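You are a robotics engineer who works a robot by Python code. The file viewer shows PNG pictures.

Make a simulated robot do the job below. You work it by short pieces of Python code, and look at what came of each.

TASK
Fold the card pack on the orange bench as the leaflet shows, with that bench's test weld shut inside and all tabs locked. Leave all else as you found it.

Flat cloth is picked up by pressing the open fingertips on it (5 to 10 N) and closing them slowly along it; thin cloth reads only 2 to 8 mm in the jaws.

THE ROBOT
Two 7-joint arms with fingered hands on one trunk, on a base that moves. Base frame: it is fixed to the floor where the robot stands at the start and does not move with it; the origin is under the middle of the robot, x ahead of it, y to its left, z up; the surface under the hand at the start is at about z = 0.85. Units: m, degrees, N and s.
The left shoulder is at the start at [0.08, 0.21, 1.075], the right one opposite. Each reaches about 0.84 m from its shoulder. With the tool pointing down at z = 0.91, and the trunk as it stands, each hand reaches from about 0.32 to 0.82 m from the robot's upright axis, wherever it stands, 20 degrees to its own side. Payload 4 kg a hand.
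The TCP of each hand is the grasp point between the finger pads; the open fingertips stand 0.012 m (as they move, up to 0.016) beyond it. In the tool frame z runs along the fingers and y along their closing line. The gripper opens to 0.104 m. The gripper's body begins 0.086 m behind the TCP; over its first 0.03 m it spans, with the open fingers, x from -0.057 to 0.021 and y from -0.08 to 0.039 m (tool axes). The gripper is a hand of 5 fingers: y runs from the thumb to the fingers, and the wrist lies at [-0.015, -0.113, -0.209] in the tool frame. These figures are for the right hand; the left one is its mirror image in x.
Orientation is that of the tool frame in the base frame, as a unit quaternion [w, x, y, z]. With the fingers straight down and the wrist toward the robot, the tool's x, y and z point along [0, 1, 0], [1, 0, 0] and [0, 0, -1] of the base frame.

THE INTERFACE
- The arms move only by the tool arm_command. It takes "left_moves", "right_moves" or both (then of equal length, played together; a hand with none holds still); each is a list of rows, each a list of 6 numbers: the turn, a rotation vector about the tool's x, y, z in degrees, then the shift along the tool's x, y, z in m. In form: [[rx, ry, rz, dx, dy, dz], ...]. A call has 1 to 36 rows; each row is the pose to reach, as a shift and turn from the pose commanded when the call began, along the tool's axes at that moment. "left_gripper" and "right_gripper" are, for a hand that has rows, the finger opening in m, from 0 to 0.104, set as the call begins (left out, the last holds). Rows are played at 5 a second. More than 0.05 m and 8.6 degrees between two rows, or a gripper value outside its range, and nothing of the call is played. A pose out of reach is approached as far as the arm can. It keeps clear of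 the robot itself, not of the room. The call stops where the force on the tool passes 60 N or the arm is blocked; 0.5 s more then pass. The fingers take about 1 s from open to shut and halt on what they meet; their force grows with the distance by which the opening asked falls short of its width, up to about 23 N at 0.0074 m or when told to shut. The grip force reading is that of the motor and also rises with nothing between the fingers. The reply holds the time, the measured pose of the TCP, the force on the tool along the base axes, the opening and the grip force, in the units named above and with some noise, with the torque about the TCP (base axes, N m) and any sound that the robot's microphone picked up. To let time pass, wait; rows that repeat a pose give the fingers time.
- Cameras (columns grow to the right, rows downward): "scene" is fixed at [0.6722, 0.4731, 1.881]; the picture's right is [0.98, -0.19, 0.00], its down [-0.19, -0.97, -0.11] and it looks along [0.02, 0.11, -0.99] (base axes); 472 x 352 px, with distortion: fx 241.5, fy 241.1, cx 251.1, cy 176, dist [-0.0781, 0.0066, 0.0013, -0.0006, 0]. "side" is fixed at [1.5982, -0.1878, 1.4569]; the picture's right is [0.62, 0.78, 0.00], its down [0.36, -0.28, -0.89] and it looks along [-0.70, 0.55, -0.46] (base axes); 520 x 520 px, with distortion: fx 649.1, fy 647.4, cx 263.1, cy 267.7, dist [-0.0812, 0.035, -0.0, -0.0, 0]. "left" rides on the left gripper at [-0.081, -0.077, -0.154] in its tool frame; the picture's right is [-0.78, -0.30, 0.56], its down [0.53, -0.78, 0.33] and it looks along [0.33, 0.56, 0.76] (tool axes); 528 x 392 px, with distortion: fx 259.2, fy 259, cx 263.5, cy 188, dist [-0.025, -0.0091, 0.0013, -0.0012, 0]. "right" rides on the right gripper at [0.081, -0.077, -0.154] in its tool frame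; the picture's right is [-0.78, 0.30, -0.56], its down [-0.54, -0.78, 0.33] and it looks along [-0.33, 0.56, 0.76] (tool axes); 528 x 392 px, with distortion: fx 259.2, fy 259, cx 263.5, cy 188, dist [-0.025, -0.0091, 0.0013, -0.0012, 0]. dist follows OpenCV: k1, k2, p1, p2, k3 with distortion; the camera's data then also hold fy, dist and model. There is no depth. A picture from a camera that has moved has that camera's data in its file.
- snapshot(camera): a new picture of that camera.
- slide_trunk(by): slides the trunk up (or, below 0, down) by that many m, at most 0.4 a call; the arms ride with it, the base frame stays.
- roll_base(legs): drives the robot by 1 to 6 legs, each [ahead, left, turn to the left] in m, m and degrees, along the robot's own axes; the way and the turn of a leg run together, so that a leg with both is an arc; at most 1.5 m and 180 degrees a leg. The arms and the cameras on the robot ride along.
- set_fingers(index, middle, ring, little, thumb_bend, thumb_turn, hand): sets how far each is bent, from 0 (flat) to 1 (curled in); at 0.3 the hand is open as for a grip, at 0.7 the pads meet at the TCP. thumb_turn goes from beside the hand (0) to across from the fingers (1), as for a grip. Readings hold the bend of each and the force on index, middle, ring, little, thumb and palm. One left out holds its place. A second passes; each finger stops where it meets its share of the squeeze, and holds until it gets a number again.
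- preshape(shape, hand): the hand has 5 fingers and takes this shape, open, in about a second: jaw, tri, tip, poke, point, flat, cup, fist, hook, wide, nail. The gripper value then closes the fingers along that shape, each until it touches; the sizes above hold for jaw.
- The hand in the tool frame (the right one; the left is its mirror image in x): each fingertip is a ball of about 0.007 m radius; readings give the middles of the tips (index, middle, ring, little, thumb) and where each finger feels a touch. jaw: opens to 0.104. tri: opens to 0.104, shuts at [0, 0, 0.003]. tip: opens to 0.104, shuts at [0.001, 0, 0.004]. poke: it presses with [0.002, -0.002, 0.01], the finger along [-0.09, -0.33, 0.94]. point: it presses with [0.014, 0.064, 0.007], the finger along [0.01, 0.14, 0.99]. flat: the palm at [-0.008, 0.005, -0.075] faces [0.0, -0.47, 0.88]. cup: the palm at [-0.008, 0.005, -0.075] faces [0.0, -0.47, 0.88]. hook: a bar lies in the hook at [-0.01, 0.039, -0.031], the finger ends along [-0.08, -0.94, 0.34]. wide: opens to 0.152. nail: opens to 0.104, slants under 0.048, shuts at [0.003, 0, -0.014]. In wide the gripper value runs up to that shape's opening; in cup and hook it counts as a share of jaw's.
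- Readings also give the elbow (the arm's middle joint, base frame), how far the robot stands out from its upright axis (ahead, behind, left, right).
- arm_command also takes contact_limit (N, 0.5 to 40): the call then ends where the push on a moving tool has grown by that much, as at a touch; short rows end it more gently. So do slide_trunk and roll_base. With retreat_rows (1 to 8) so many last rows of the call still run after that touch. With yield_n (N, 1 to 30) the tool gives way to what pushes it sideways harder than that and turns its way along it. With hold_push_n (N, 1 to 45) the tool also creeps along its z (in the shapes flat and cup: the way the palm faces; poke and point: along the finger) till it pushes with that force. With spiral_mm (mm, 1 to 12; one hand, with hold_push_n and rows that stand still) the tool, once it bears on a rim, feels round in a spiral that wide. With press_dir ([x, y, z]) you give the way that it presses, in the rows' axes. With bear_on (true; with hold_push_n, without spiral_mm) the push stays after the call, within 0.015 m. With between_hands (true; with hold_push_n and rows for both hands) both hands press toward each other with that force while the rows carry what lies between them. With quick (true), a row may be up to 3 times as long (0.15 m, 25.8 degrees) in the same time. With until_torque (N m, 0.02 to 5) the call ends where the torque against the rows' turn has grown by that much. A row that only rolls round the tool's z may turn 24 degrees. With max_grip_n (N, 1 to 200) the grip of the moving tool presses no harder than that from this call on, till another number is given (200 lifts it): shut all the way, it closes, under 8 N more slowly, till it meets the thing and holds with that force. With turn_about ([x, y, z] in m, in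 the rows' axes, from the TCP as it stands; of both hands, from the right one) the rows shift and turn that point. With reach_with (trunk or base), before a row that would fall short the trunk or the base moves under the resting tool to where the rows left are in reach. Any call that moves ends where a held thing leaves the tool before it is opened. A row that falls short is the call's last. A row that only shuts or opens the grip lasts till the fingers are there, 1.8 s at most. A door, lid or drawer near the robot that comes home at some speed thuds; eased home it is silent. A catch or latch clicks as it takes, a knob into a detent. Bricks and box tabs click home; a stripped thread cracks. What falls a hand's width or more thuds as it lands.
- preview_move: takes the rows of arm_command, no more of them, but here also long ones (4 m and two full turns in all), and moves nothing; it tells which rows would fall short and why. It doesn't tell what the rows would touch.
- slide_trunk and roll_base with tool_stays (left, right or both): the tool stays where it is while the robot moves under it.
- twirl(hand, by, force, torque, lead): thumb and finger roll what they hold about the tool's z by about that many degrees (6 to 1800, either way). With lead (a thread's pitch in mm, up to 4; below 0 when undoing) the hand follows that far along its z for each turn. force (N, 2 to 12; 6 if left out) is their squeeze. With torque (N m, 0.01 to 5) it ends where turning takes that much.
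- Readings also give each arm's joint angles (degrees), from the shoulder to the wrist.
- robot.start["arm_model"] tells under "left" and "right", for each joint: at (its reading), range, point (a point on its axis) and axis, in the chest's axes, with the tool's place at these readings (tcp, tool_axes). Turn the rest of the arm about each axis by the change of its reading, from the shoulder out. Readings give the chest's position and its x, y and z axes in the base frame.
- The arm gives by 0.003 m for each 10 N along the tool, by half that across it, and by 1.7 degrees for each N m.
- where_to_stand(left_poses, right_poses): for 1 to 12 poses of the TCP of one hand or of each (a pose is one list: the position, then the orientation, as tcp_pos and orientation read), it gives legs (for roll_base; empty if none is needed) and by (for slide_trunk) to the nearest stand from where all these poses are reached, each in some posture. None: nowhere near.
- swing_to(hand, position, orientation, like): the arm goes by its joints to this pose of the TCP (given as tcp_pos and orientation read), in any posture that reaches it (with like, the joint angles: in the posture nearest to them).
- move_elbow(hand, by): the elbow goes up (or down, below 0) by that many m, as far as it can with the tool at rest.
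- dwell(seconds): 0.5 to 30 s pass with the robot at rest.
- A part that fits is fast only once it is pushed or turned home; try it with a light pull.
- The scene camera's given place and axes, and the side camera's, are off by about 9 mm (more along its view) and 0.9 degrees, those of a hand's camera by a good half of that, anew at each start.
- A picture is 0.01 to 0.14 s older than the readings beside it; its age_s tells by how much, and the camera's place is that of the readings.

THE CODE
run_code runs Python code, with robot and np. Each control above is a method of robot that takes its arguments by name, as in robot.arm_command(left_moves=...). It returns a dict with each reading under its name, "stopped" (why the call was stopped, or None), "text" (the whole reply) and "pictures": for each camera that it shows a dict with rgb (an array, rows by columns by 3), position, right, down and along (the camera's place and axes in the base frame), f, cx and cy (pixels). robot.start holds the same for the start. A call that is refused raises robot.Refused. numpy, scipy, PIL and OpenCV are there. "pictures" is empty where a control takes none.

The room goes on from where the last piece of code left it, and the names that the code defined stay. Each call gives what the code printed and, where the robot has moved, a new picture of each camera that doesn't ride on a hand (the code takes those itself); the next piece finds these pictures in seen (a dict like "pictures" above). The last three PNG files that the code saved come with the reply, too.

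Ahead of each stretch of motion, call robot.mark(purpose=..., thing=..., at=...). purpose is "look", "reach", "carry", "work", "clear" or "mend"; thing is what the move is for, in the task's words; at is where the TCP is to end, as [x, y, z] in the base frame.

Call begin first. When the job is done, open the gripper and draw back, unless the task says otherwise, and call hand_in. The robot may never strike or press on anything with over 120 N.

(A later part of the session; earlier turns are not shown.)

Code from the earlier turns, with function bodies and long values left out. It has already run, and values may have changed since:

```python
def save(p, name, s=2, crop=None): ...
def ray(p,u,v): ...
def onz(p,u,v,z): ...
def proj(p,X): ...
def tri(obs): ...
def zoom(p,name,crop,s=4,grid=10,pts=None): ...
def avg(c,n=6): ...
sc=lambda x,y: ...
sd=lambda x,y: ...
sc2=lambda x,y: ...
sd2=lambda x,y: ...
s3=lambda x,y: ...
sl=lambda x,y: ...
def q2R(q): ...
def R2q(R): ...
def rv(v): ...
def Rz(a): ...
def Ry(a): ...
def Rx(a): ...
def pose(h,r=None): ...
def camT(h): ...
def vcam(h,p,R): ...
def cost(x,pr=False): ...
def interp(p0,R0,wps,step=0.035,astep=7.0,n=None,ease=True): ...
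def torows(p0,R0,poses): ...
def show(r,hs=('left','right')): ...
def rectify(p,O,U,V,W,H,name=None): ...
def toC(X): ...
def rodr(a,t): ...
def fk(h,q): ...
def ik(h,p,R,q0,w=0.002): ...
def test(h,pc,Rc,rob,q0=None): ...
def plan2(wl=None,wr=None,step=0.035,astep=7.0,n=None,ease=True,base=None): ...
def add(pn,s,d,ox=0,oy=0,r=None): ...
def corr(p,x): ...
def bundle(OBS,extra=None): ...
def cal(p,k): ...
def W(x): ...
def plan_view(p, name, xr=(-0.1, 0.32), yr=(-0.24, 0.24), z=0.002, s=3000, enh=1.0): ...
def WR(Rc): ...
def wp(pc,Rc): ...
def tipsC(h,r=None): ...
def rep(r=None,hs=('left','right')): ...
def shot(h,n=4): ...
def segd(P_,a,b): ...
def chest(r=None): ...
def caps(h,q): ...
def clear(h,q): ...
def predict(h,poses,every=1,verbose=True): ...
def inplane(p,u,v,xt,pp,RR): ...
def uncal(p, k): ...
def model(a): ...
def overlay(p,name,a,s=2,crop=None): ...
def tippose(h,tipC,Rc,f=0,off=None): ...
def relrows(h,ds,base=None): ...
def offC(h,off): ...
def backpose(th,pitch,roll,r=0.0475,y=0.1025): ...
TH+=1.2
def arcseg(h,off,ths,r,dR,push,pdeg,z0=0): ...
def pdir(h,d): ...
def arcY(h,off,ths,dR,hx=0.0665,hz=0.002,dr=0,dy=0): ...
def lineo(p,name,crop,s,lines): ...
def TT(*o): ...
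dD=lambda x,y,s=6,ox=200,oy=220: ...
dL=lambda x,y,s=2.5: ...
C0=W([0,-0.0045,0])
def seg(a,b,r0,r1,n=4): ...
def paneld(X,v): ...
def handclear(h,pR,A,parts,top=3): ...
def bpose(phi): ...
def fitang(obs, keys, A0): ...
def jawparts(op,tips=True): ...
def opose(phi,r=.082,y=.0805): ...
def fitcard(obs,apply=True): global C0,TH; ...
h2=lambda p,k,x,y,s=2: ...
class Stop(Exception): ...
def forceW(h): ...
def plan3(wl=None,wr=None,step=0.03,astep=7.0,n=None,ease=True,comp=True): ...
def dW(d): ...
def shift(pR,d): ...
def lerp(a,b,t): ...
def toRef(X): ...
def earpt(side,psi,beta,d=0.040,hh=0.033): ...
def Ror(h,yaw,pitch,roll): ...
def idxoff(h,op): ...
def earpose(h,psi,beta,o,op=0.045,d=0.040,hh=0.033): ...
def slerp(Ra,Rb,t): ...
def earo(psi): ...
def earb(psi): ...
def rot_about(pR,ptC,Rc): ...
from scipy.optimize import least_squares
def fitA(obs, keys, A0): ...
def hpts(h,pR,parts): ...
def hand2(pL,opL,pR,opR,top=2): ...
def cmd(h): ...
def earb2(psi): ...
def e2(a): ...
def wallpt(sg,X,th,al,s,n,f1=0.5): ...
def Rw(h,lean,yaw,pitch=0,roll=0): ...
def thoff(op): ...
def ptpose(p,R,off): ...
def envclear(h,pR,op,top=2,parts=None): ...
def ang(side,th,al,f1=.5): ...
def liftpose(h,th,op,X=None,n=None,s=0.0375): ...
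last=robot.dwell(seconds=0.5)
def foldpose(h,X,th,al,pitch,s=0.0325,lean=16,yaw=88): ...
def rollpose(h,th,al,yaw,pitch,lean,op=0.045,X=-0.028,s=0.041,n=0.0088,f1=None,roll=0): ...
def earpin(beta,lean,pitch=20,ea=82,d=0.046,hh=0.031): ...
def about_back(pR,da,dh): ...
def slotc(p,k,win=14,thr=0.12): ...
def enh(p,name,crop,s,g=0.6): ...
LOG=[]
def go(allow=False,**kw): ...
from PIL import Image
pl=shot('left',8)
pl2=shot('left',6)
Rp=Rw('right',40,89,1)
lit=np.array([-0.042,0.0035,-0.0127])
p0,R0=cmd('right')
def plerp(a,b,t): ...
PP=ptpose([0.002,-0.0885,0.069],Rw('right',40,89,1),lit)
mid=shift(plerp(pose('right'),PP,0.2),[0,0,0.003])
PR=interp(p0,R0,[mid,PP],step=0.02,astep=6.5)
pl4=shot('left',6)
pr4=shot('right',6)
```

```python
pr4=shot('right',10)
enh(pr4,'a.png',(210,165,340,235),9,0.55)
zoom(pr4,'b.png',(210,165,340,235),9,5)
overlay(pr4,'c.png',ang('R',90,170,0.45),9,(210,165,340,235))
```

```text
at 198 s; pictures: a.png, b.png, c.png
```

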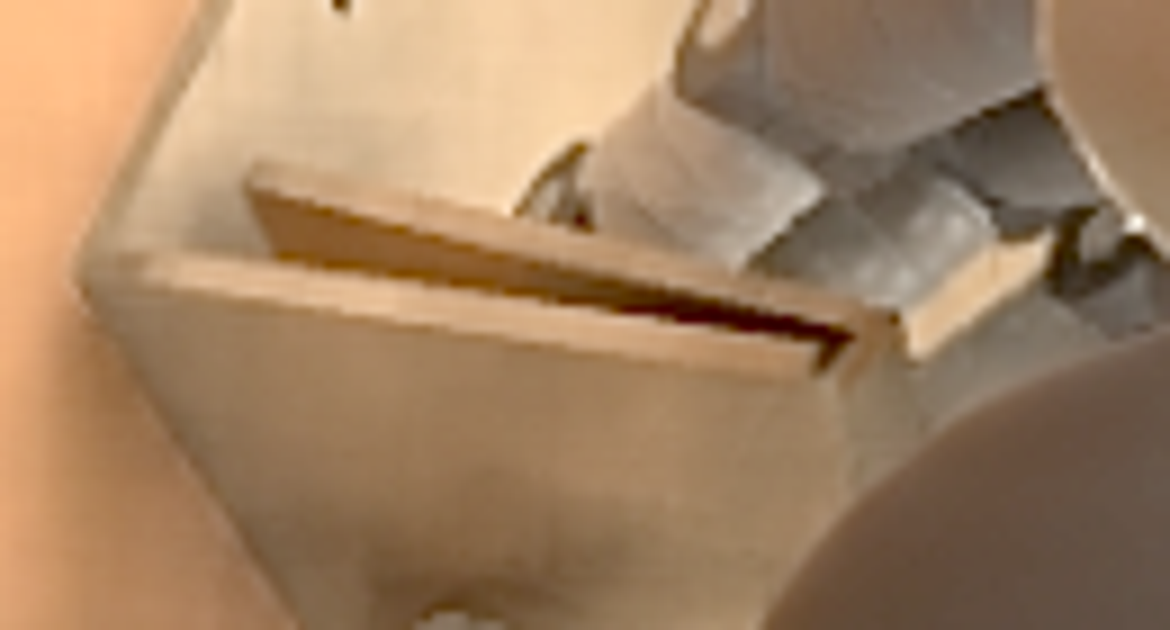

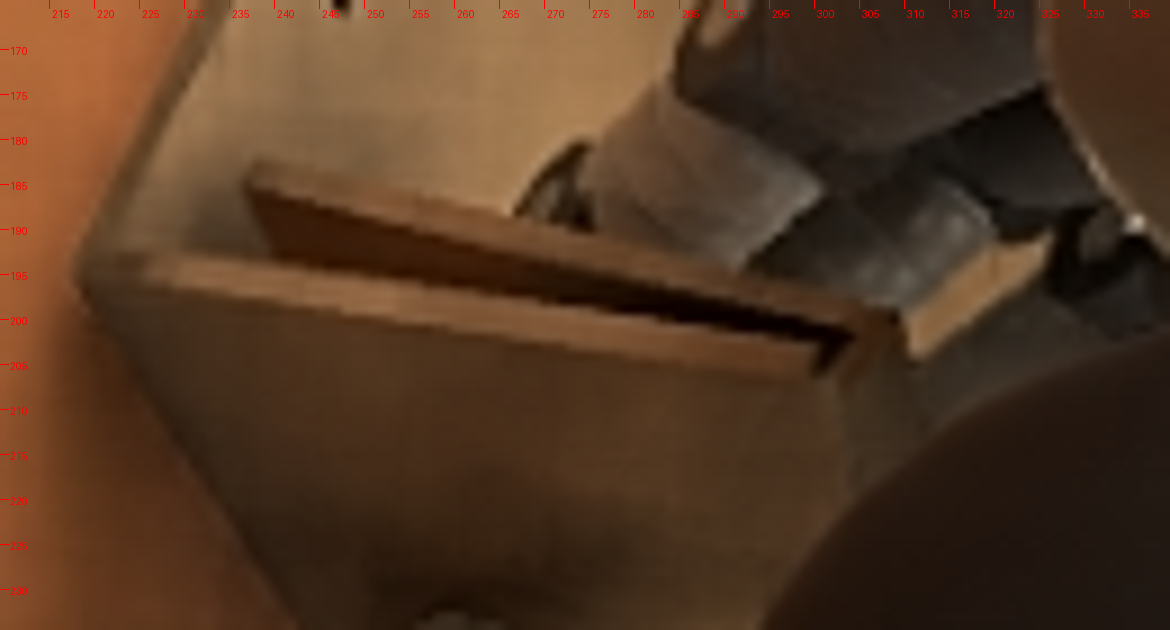

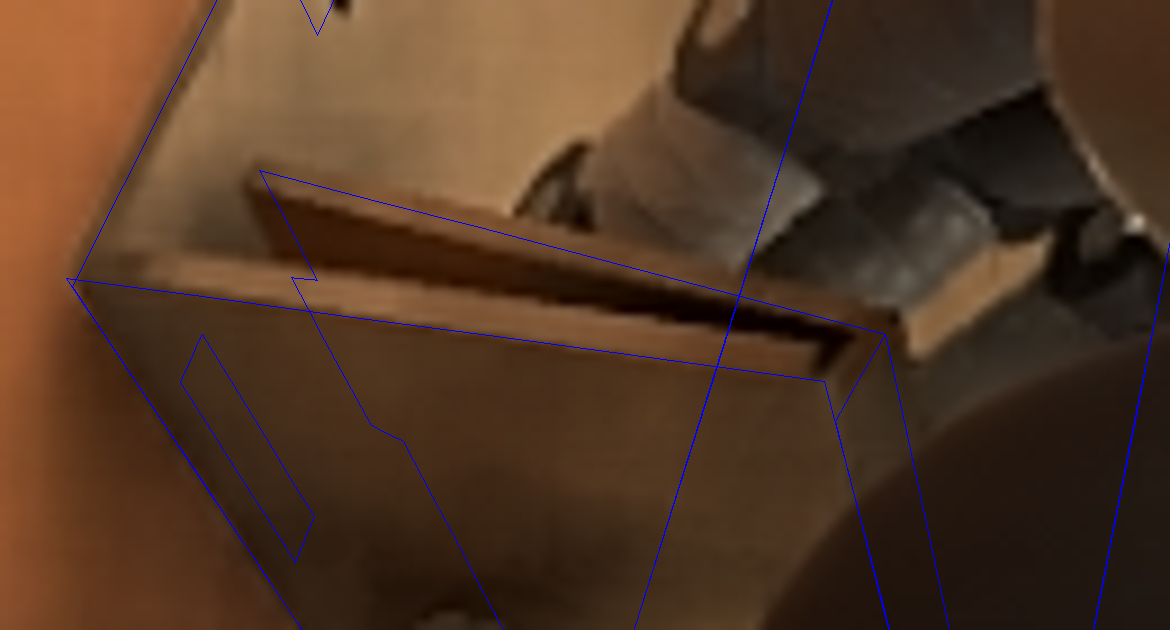

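```python
p0,R0=pose('right')
tg=shift((p0,R0),[0.001,0,0.0105])
robot.mark(purpose='mend',thing='right inner wall of the card pack',at=[float(v) for v in tg[0]])
go(right_moves=torows(p0,R0,interp(p0,R0,[tg],n=2)))
def sf(**kw):
    global last
    last=robot.set_fingers(**kw); LOG.append({k:v for k,v in last.items() if k!='pictures'})
    extra=[l for l in last['text'].split('\n') if not (l.startswith(('left_','right_','time','trunk travel','robot x','stands out','chest ','left joints','right joints')))]
    if extra: print('  >>',extra)
def rr(h='right'):
    print('t',last['time'],h,'tcp',toC(pose(h)[0]).round(4),'F',last[h+'_ft_force'],'ff',last[h+'_finger forces'],'bend',last[h+'_bend'],'w',last[h+'_grip_width'])
    print('  tips',tipsC(h).round(4).tolist()); print('  touch',last[h+'_touch'])
rr()
sf(hand='right',index=0.665,little=0.73,ring=0.61,middle=0.61)
rr()
pl5=shot('left',6); pr5=shot('right',8)
enh(pl5,'c.png',(110,0,290,130),6)
overlay(pr5,'a.png',ang('R',90,179,0.42),8,(195,165,335,235))
enh(pr5,'b.png',(195,165,335,235),8,0.55)
```

```text
>> ['stopped in row 2 (right hand): the held thing left the tool; the commanded pose is now the measured one']
t 199.0 stopped stopped in row 2 (right hand): the held thing left the tool; the commanded pose is now the measured one
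left tcpC [0.0162 0.0851 0.0237] rot [ 41.  -11.3 -79.9] F [-1.   0.4  3.9] w 0.0015 ff [9.5, 1.3, 0.0, 0.1, 11.2, 0.0] bend [0.7, 0.72, 0.71, 0.71, 0.68, 1.0]
   tipsC [[0.0146, 0.0823, 0.0168], [0.0258, 0.0832, 0.0273], [0.039, 0.0806, 0.0391], [0.0452, 0.0789, 0.0569], [0.015, 0.0949, 0.0246]] elC [-0.34  0.27  0.13] q [52.1, 38.8, -68.9, 94.7, 36.3, -68.8, -64.6]
   touch [[-0.005, -0.0003, 0.0044], [0.0095, -0.0018, 0.003], None, None, [-0.0006, -0.0049, 0.0008]]
right tcpC [-0.0222 -0.0912  0.0295] rot [-32.6 -29.9  85.3] F [-0.4  1.3  1.3] w 0.0201 ff [1.5, 0.1, 0.0, 0.0, 0.0, 0.0] bend [0.61, 0.62, 0.62, 0.62, 0.62, 1.0]
   tipsC [[-0.0237, -0.0729, 0.0223], [-0.0107, -0.0733, 0.0334], [0.0001, -0.0728, 0.046], [0.0037, -0.071, 0.0663], [-0.0202, -0.1108, 0.0281]] elC [-0.36 -0.4   0.12] q [25.5, 38.1, -68.8, 89.6, 42.5, -51.7, -63.6]
   touch [[0.0059, 0.0132, 0.0063], None, None, None, None]
  > stopped in row 2 (right hand): the held thing left the tool; the commanded pose is now the measured one
Traceback (most recent call last):
  File "code139", line 4, in <module>
    go(right_moves=torows(p0,R0,interp(p0,R0,[tg],n=2)))
    ~~^^^^^^^^^^^^^^^^^^^^^^^^^^^^^^^^^^^^^^^^^^^^^^^^^^
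  File "code127", line 4, in go
    try: return _go(allow=allow,**kw)
                ~~~^^^^^^^^^^^^^^^^^^
  File "code62", line 16, in go
    if last['stopped'] and not allow: rep(); raise Stop(last['stopped'])
                                             ^^^^^^^^^^^^^^^^^^^^^^^^^^^
Stop: stopped in row 2 (right hand): the held thing left the tool; the commanded pose is now the measured one
at 199 s; pictures: scene, side
```

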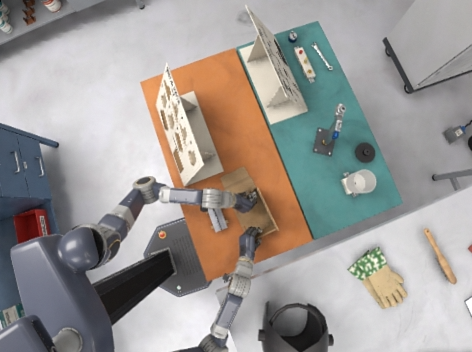

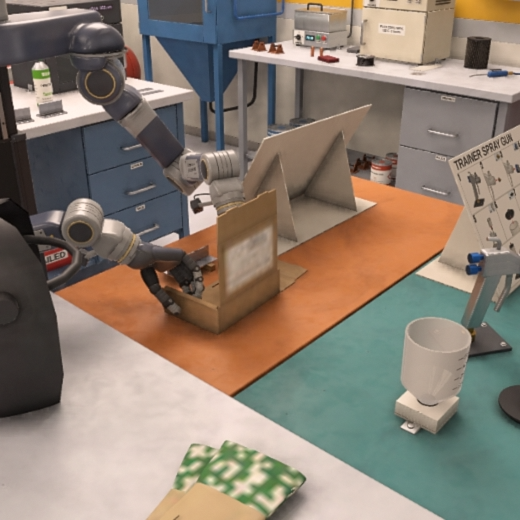

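```python
def sf(**kw):
    global last
    last=robot.set_fingers(**kw); LOG.append({k:v for k,v in last.items() if k!='pictures'})
    extra=[l for l in last['text'].split('\n') if not (l.startswith(('left_','right_','time','trunk travel','robot x','stands out','chest ','left joints','right joints')))]
    if extra: print('  >>',extra)
def rr(h='right'):
    print('t',last['time'],h,'tcp',toC(pose(h)[0]).round(4),'F',last[h+'_ft_force'],'ff',last[h+'_finger forces'],'bend',last[h+'_bend'],'w',last[h+'_grip_width'])
    print('  tips',tipsC(h).round(4).tolist()); print('  touch',last[h+'_touch'])
p0,R0=pose('right')
tg=shift((p0,R0),[0,-0.001,0.0025])
go(right_moves=torows(p0,R0,[tg]))
rr()
sf(hand='right',index=0.665,little=0.73,thumb_bend=0.645)
rr(); rr('left')
pl5=shot('left',6); pr5=shot('right',8)
enh(pl5,'c.png',(110,0,290,130),6)
overlay(pr5,'a.png',ang('R',90,179,0.42),8,(195,165,335,235))
enh(pr5,'b.png',(195,165,335,235),8,0.55)
```

```text
t 199.7 right tcp [-0.0226 -0.0938  0.0315] F [0.6, 1.7, 0.4] ff [1.7, 0.0, 0.0, 0.1, 0.0, 0.0] bend [0.61, 0.62, 0.61, 0.62, 0.62, 1.0] w 0.0192
  tips [[-0.0239, -0.076, 0.023], [-0.0111, -0.0759, 0.0354], [-0.0002, -0.0755, 0.0479], [0.0035, -0.0737, 0.0682], [-0.0207, -0.1134, 0.0302]]
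  touch [[0.0066, 0.0126, 0.0053], None, None, None, None]
t 201.0 right tcp [-0.0227 -0.0936  0.0316] F [0.6, 2.0, 1.4] ff [1.7, 0.0, 0.0, 0.1, 0.0, 0.0] bend [0.61, 0.62, 0.61, 0.72, 0.64, 1.0] w 0.0194
  tips [[-0.024, -0.0759, 0.0231], [-0.0112, -0.0758, 0.0355], [-0.0003, -0.0753, 0.0481], [-0.0015, -0.087, 0.0697], [-0.0212, -0.1101, 0.0298]]
  touch [[0.0069, 0.0131, 0.0055], None, None, None, None]
t 201.0 left tcp [0.0161 0.0848 0.0239] F [-0.8, -0.1, 2.9] ff [9.2, 2.0, 0.0, 0.0, 11.2, 0.0] bend [0.7, 0.71, 0.71, 0.71, 0.69, 1.0] w 0.0003
  tips [[0.0145, 0.0819, 0.0171], [0.0264, 0.0814, 0.0268], [0.0389, 0.0802, 0.0392], [0.0451, 0.0784, 0.0571], [0.016, 0.095, 0.0244]]
  touch [[-0.0051, 0.0008, 0.0057], [0.0102, -0.0024, 0.0035], None, None, [0.0002, -0.0041, 0.0008]]
at 201 s; pictures: scene, side, c.png, a.png, b.png
```

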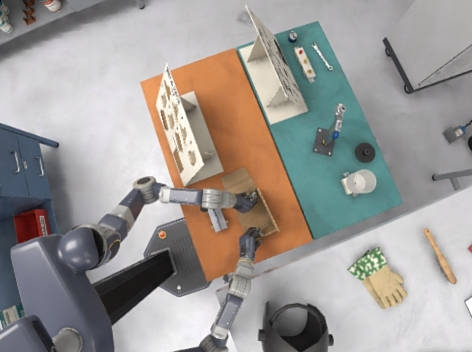

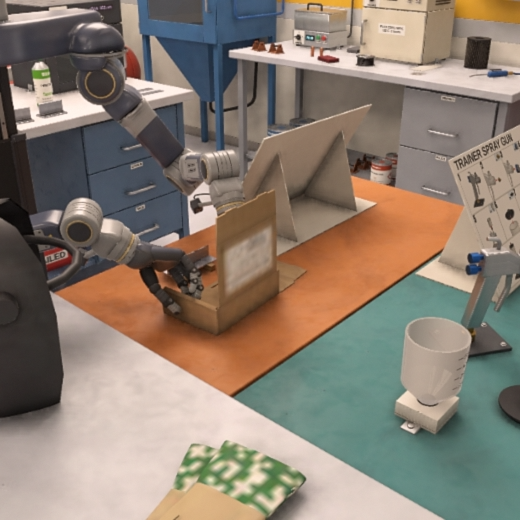

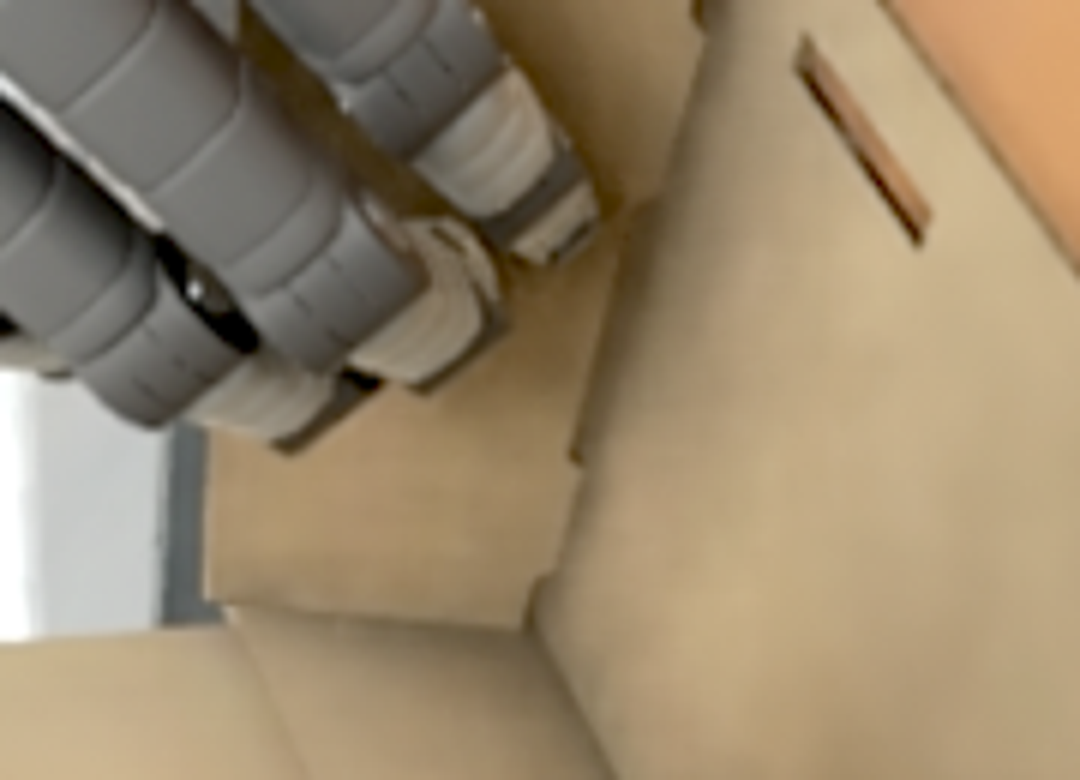

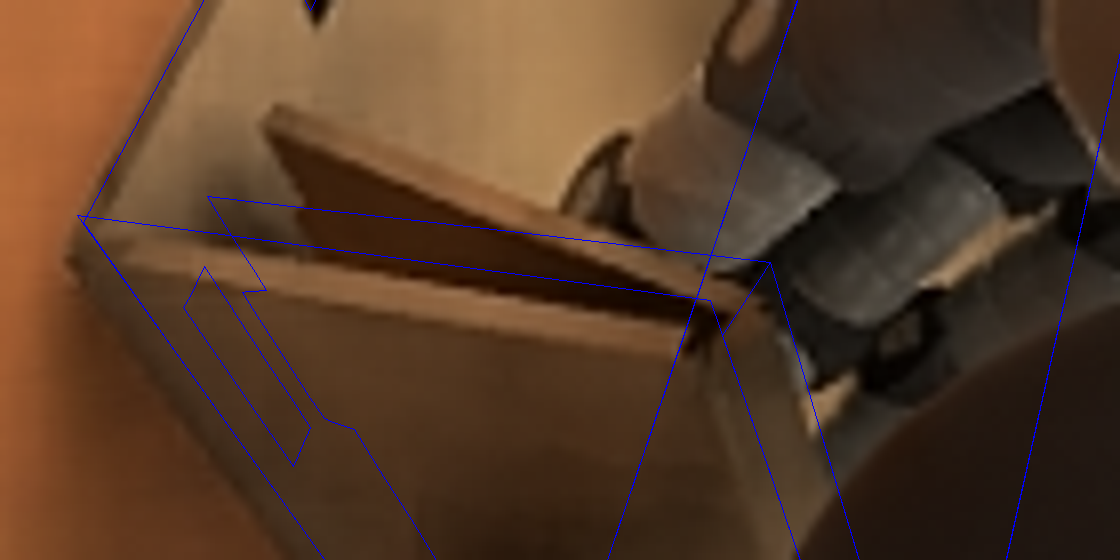

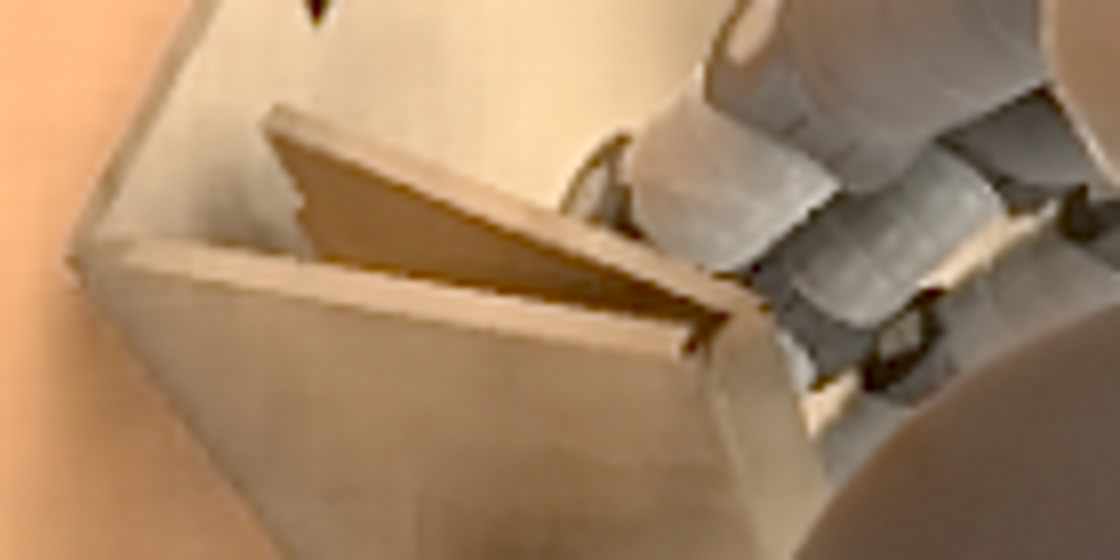

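```python
import cv2
SLOTS={'FL':((-.05425,.045),(.00225,.017)),'FR':((-.05425,-.045),(.00225,.017)),'L1':((-.035,.09225),(.014,.00225)),'L2':((.035,.09225),(.014,.00225)),'R1':((-.035,-.09225),(.014,.00225)),'R2':((.035,-.09225),(.014,.00225))}
def rect(p,xr,yr,res=0.00025,z=0.002):
    xs=np.arange(xr[0],xr[1],res); ys=np.arange(yr[0],yr[1],res)
    G=np.stack(np.meshgrid(xs,ys,indexing='ij'),-1).reshape(-1,2); G=np.c_[G,np.full(len(G),z)]
    Xw=G@Rz(TH).T+np.array(C0); uv=proj(p,Xw).astype(np.float32).reshape(len(xs),len(ys),2)
    return cv2.remap(p['rgb'].astype(np.float32),uv[...,0],uv[...,1],cv2.INTER_CUBIC),xs,ys
def findslot(p,k,m=0.006):
    (cx,cy),(hx,hy)=SLOTS[k]
    im,xs,ys=rect(p,(cx-hx-m-.003,cx+hx+m+.003),(cy-hy-m-.003,cy+hy+m+.003))
    g=im[...,1]; bg=np.median(g); d=np.clip(1-g/bg,-1,0.3)
    nx,ny=int(round(2*hx/0.00025)),int(round(2*hy/0.00025))
    a=cv2.boxFilter(d,-1,(ny,nx),normalize=False); b=cv2.boxFilter(d,-1,(ny+12,nx+12),normalize=False)
    s=a/(nx*ny)-(b-a)/((nx+12)*(ny+12)-nx*ny)
    mask=(np.abs(xs-cx)[:,None]<=m)&(np.abs(ys-cy)[None,:]<=m); s=np.where(mask,s,-9)
    i,j=np.unravel_index(np.argmax(s),s.shape); return np.array([xs[i]-0.000125,ys[j]-0.000125]),float(s[i,j])
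def autofit(items,apply=True,m=0.006):
    global C0,TH
    A_=[];B_=[]
    for p,ks in items:
        for k in ks:
            q,s=findslot(p,k,m); print(k,((q-SLOTS[k][0])*1000).round(1),'score %.2f'%s)
            if s>0.08: A_.append(SLOTS[k][0]);B_.append(q)
    A_=np.array(A_);B_=np.array(B_)
    s=least_squares(lambda x:(A_@Rz(x[2])[:2,:2].T+x[:2]-B_).ravel(),[0,0,0],x_scale=[.001,.001,.5]); print('moved',s.x.round(4),'res mm',(s.fun*1000).round(1))
    if apply: C0=W([s.x[0],s.x[1],0]);TH+=s.x[2];print('C0',C0,'TH',TH)
print('before');autofit([(pl4,['FL','FR','L1']),(pr4,['FR','FL'])],apply=False)
print('now');autofit([(pl5,['FL','FR','L1']),(pr5,['FR'])],apply=False)
```

```text
before
FL [-0.1  0.9] score 0.24
FR [-0.4  1.1] score 0.27
L1 [-0.1  0.1] score 0.28
FR [2.6 4.1] score 0.29
FL [2.9 5.4] score 0.21
moved [0.001  0.0024 0.1396] res mm [ 1.   1.4  1.5  1.2  0.9  2.2 -1.5 -1.8 -2.  -3.1]
now
FL [-0.1 -0.1] score 0.24
FR [-0.1  1.6] score 0.27
L1 [-0.6 -1.4] score 0.27
FR [2.6 0.1] score 0.27
moved [0.0006 0.0007 0.6872] res mm [ 0.2  0.1  1.2 -1.6  0.1  1.6 -1.5 -0.1]
at 201 s; pictures: none, as the robot has not moved
```

```python
sf(hand='right',index=0.672,little=0.765,thumb_bend=0.675)
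rr()
pl6=shot('left',6); pr6=shot('right',8)
enh(pl6,'c.png',(110,0,290,130),6)
enh(pr6,'b.png',(195,165,335,235),8,0.55)
```

```text
t 202.0 right tcp [-0.0226 -0.0952  0.0325] F [-0.1, -1.1, 0.8] ff [1.6, 0.0, 0.0, 0.0, 2.8, 0.0] bend [0.6, 0.62, 0.61, 0.76, 0.68, 1.0] w 0.0153
  tips [[-0.0239, -0.0775, 0.0239], [-0.0111, -0.0774, 0.0364], [-0.0003, -0.0768, 0.0489], [-0.0066, -0.0962, 0.0719], [-0.0202, -0.1076, 0.03]]
  touch [[0.0068, 0.0133, 0.0068], None, None, None, [0.0, -0.0049, 0.0034]]
at 202 s; pictures: scene, side, c.png, b.png
```

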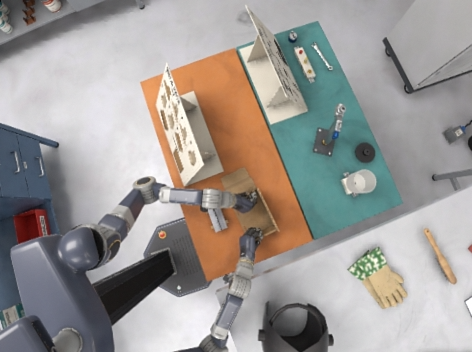

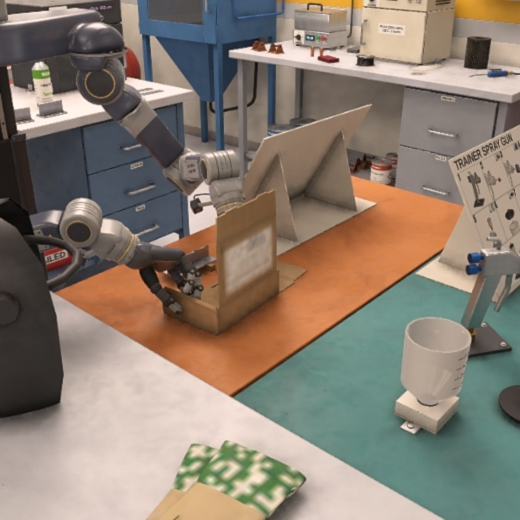

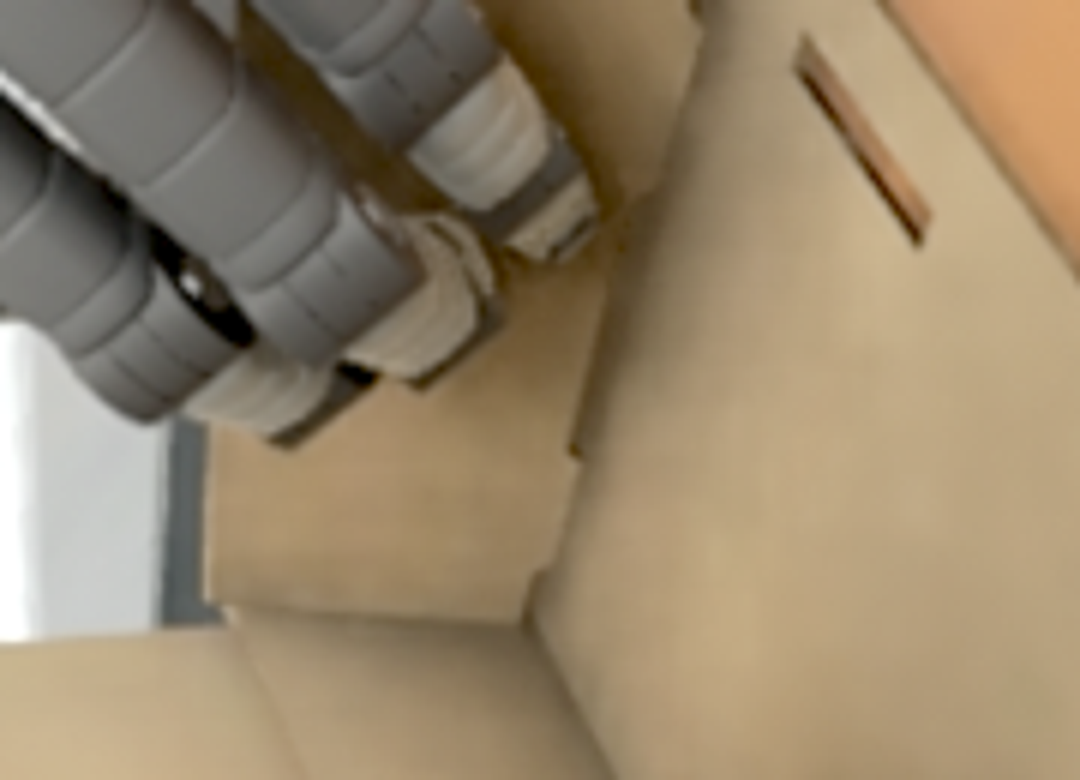

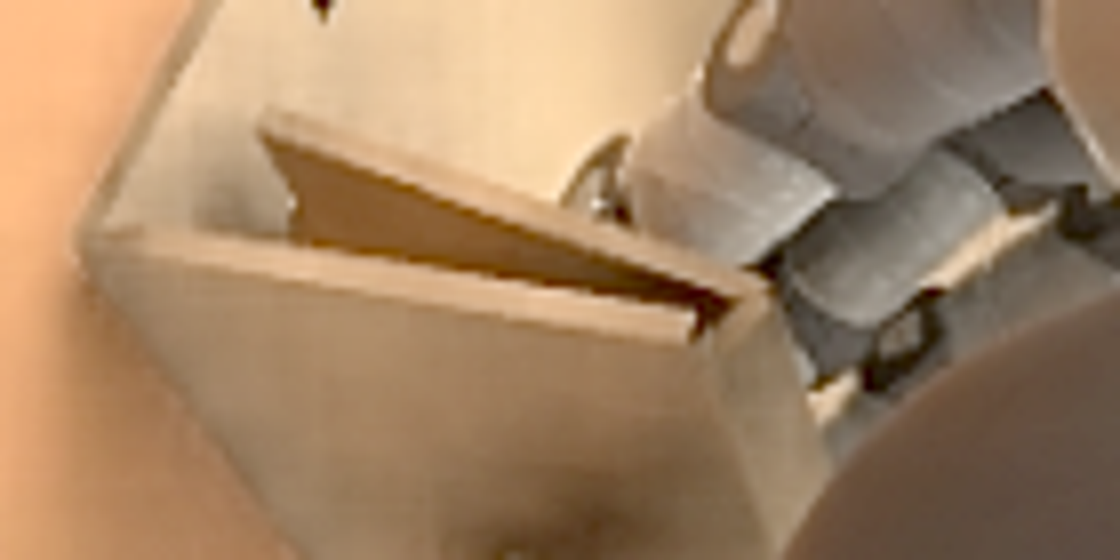

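```python
p0,R0=pose('right')
tg=shift((p0,R0),[0,0.0005,-0.0035])
go(right_moves=torows(p0,R0,[tg]),max_grip_n=200)
rr()
sf(hand='right',index=0.675,little=0.745)
rr()
pl7=shot('left',6); pr7=shot('right',8)
enh(pl7,'c.png',(110,0,290,130),6)
enh(pr7,'b.png',(195,165,335,235),8,0.55)
```

```text
t 202.7 right tcp [-0.0221 -0.0946  0.0296] F [-0.2, -0.9, 2.1] ff [1.2, 0.0, 0.1, 0.0, 1.2, 0.0] bend [0.61, 0.62, 0.61, 0.76, 0.65, 1.0] w 0.0172
  tips [[-0.023, -0.0778, 0.0208], [-0.0106, -0.0768, 0.0335], [0.0002, -0.0763, 0.0461], [-0.0061, -0.0968, 0.0685], [-0.0205, -0.1088, 0.0284]]
  touch [[0.0064, 0.0112, 0.0076], None, None, None, [-0.0006, -0.0075, 0.0017]]
t 204.1 right tcp [-0.0221 -0.0943  0.0292] F [-0.2, -0.5, -1.1] ff [2.2, 0.0, 0.0, 0.1, 2.7, 0.0] bend [0.66, 0.62, 0.61, 0.74, 0.66, 1.0] w 0.0083
  tips [[-0.0249, -0.0833, 0.0219], [-0.0106, -0.0765, 0.0331], [0.0003, -0.076, 0.0456], [-0.0039, -0.0932, 0.0665], [-0.0204, -0.1068, 0.0267]]
  touch [[0.0071, 0.0051, 0.0054], None, None, None, [0.0002, -0.0055, 0.0024]]
at 204 s; pictures: scene, side, c.png, b.png
```

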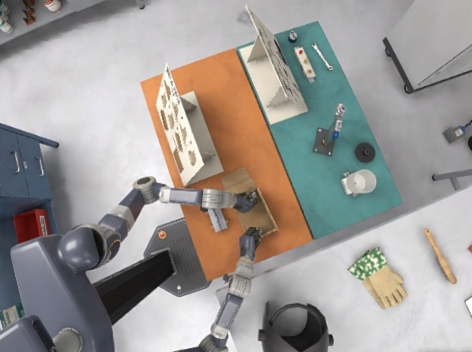

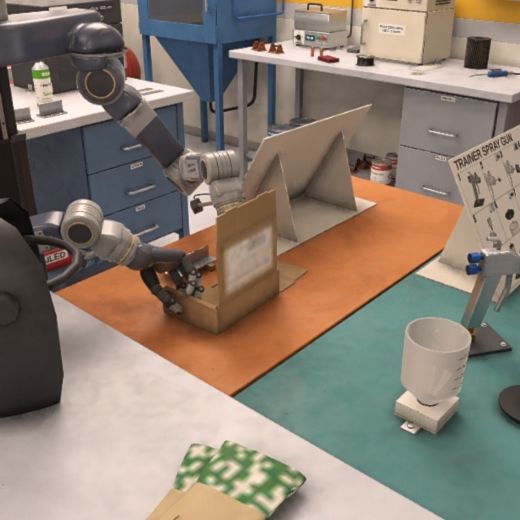

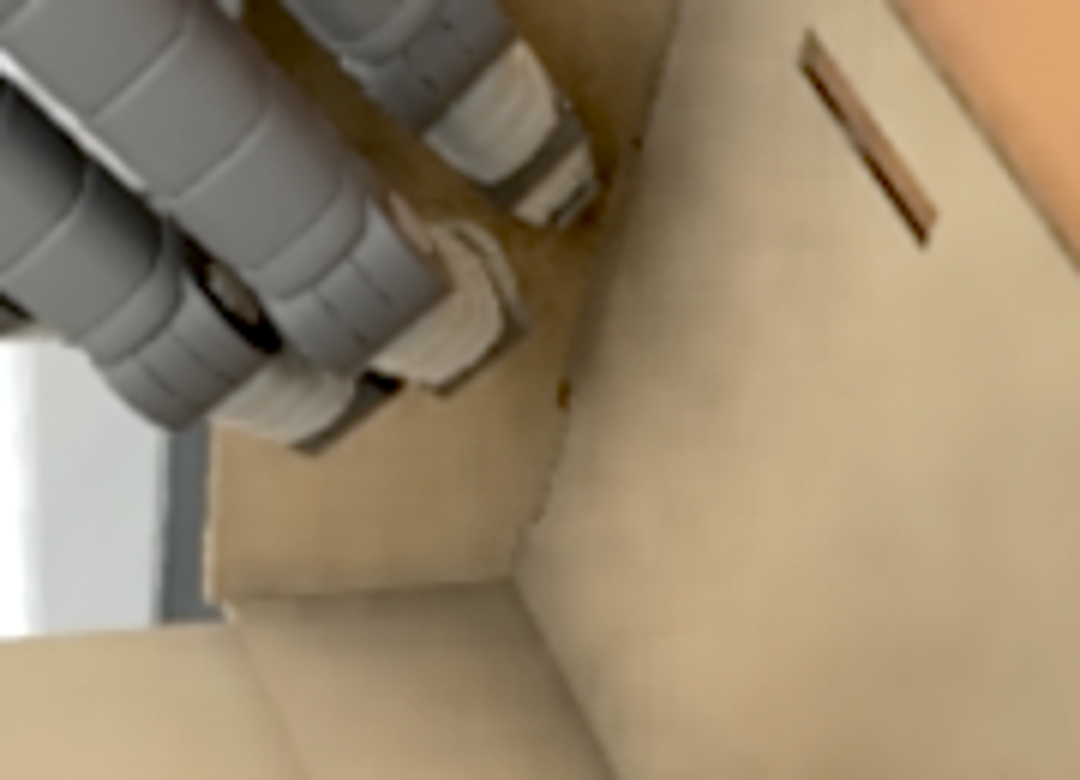

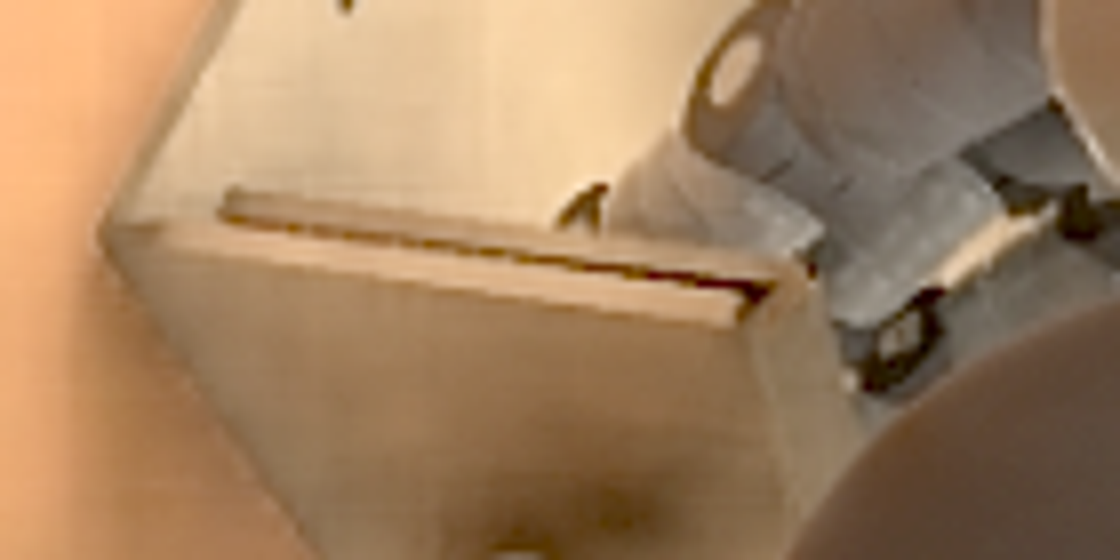

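```python
p0,R0=pose('right')
tg=shift((p0,R0),[0,0,-0.011])
robot.mark(purpose='work',thing='tabs of the right inner wall',at=[float(v) for v in shift((p0,R0),[0,0,-0.005])[0]])
go(allow=True,right_moves=torows(p0,R0,interp(p0,R0,[tg],n=6,ease=False)),contact_limit=14)
rr()
pl8=shot('left',6); pr8=shot('right',8)
enh(pl8,'c.png',(110,0,290,130),6)
enh(pr8,'b.png',(195,165,335,235),8,0.55)
```

```text
t 205.8 right tcp [-0.0211 -0.0914  0.0234] F [-1.5, -2.0, 8.2] ff [1.6, 0.0, 0.0, 7.3, 4.0, 0.1] bend [0.69, 0.62, 0.61, 0.74, 0.68, 1.0] w 0.0078
  tips [[-0.0229, -0.0826, 0.0165], [-0.0097, -0.0735, 0.0275], [0.001, -0.0731, 0.0402], [-0.001, -0.0899, 0.0636], [-0.0183, -0.1044, 0.0206]]
  touch [[0.0059, 0.0032, 0.0034], None, None, [-0.0375, 0.0012, -0.0108], [0.0002, -0.0076, 0.0044]]
at 206 s; pictures: scene, side, c.png, b.png
```

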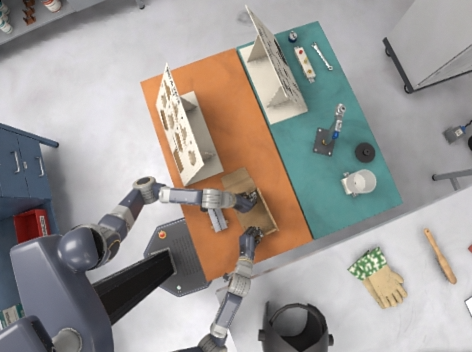

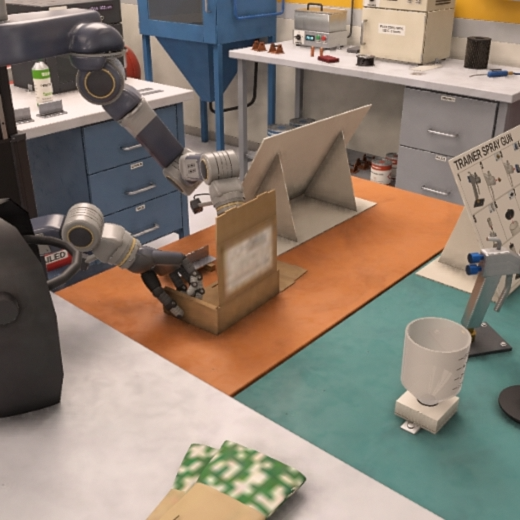

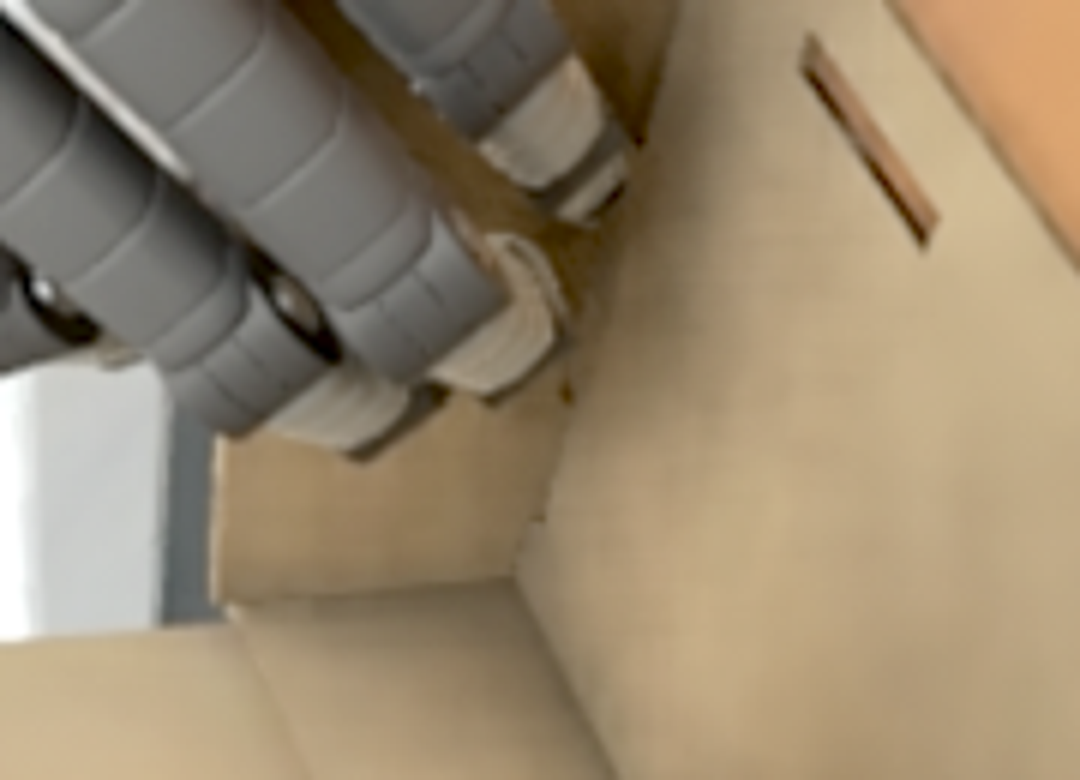

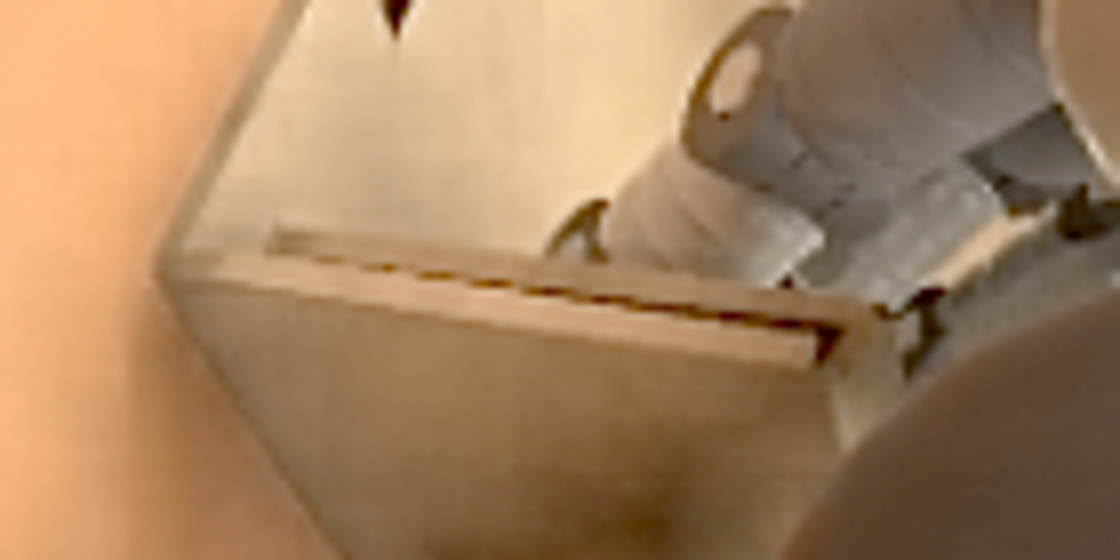

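```python
def strip(ps,name,crop,s,g=0.7):
    x0,y0,x1,y1=crop; ims=[]
    for p in ps:
        a=p['rgb'][y0:y1,x0:x1].astype(float); lo,hi=np.percentile(a,0.3),np.percentile(a,99.5)
        a=(np.clip((a-lo)/(hi-lo),0,1)**g*255).astype(np.uint8)
        ims.append(np.array(Image.fromarray(a).resize(((x1-x0)*s,(y1-y0)*s),Image.BICUBIC)))
    Image.fromarray(np.hstack(ims)).save(name)
pl8=shot('left',12)
strip([pl6,pl7,pl8],'a.png',(188,55,218,105),14)
overlay(pl8,'b.png',ang('R',90,180,0.5),12,(150,0,240,105))
strip([pl,pl2,pl8],'c.png',(205,0,235,40),14)
```

```text
at 206 s; pictures: a.png, b.png, c.png
```

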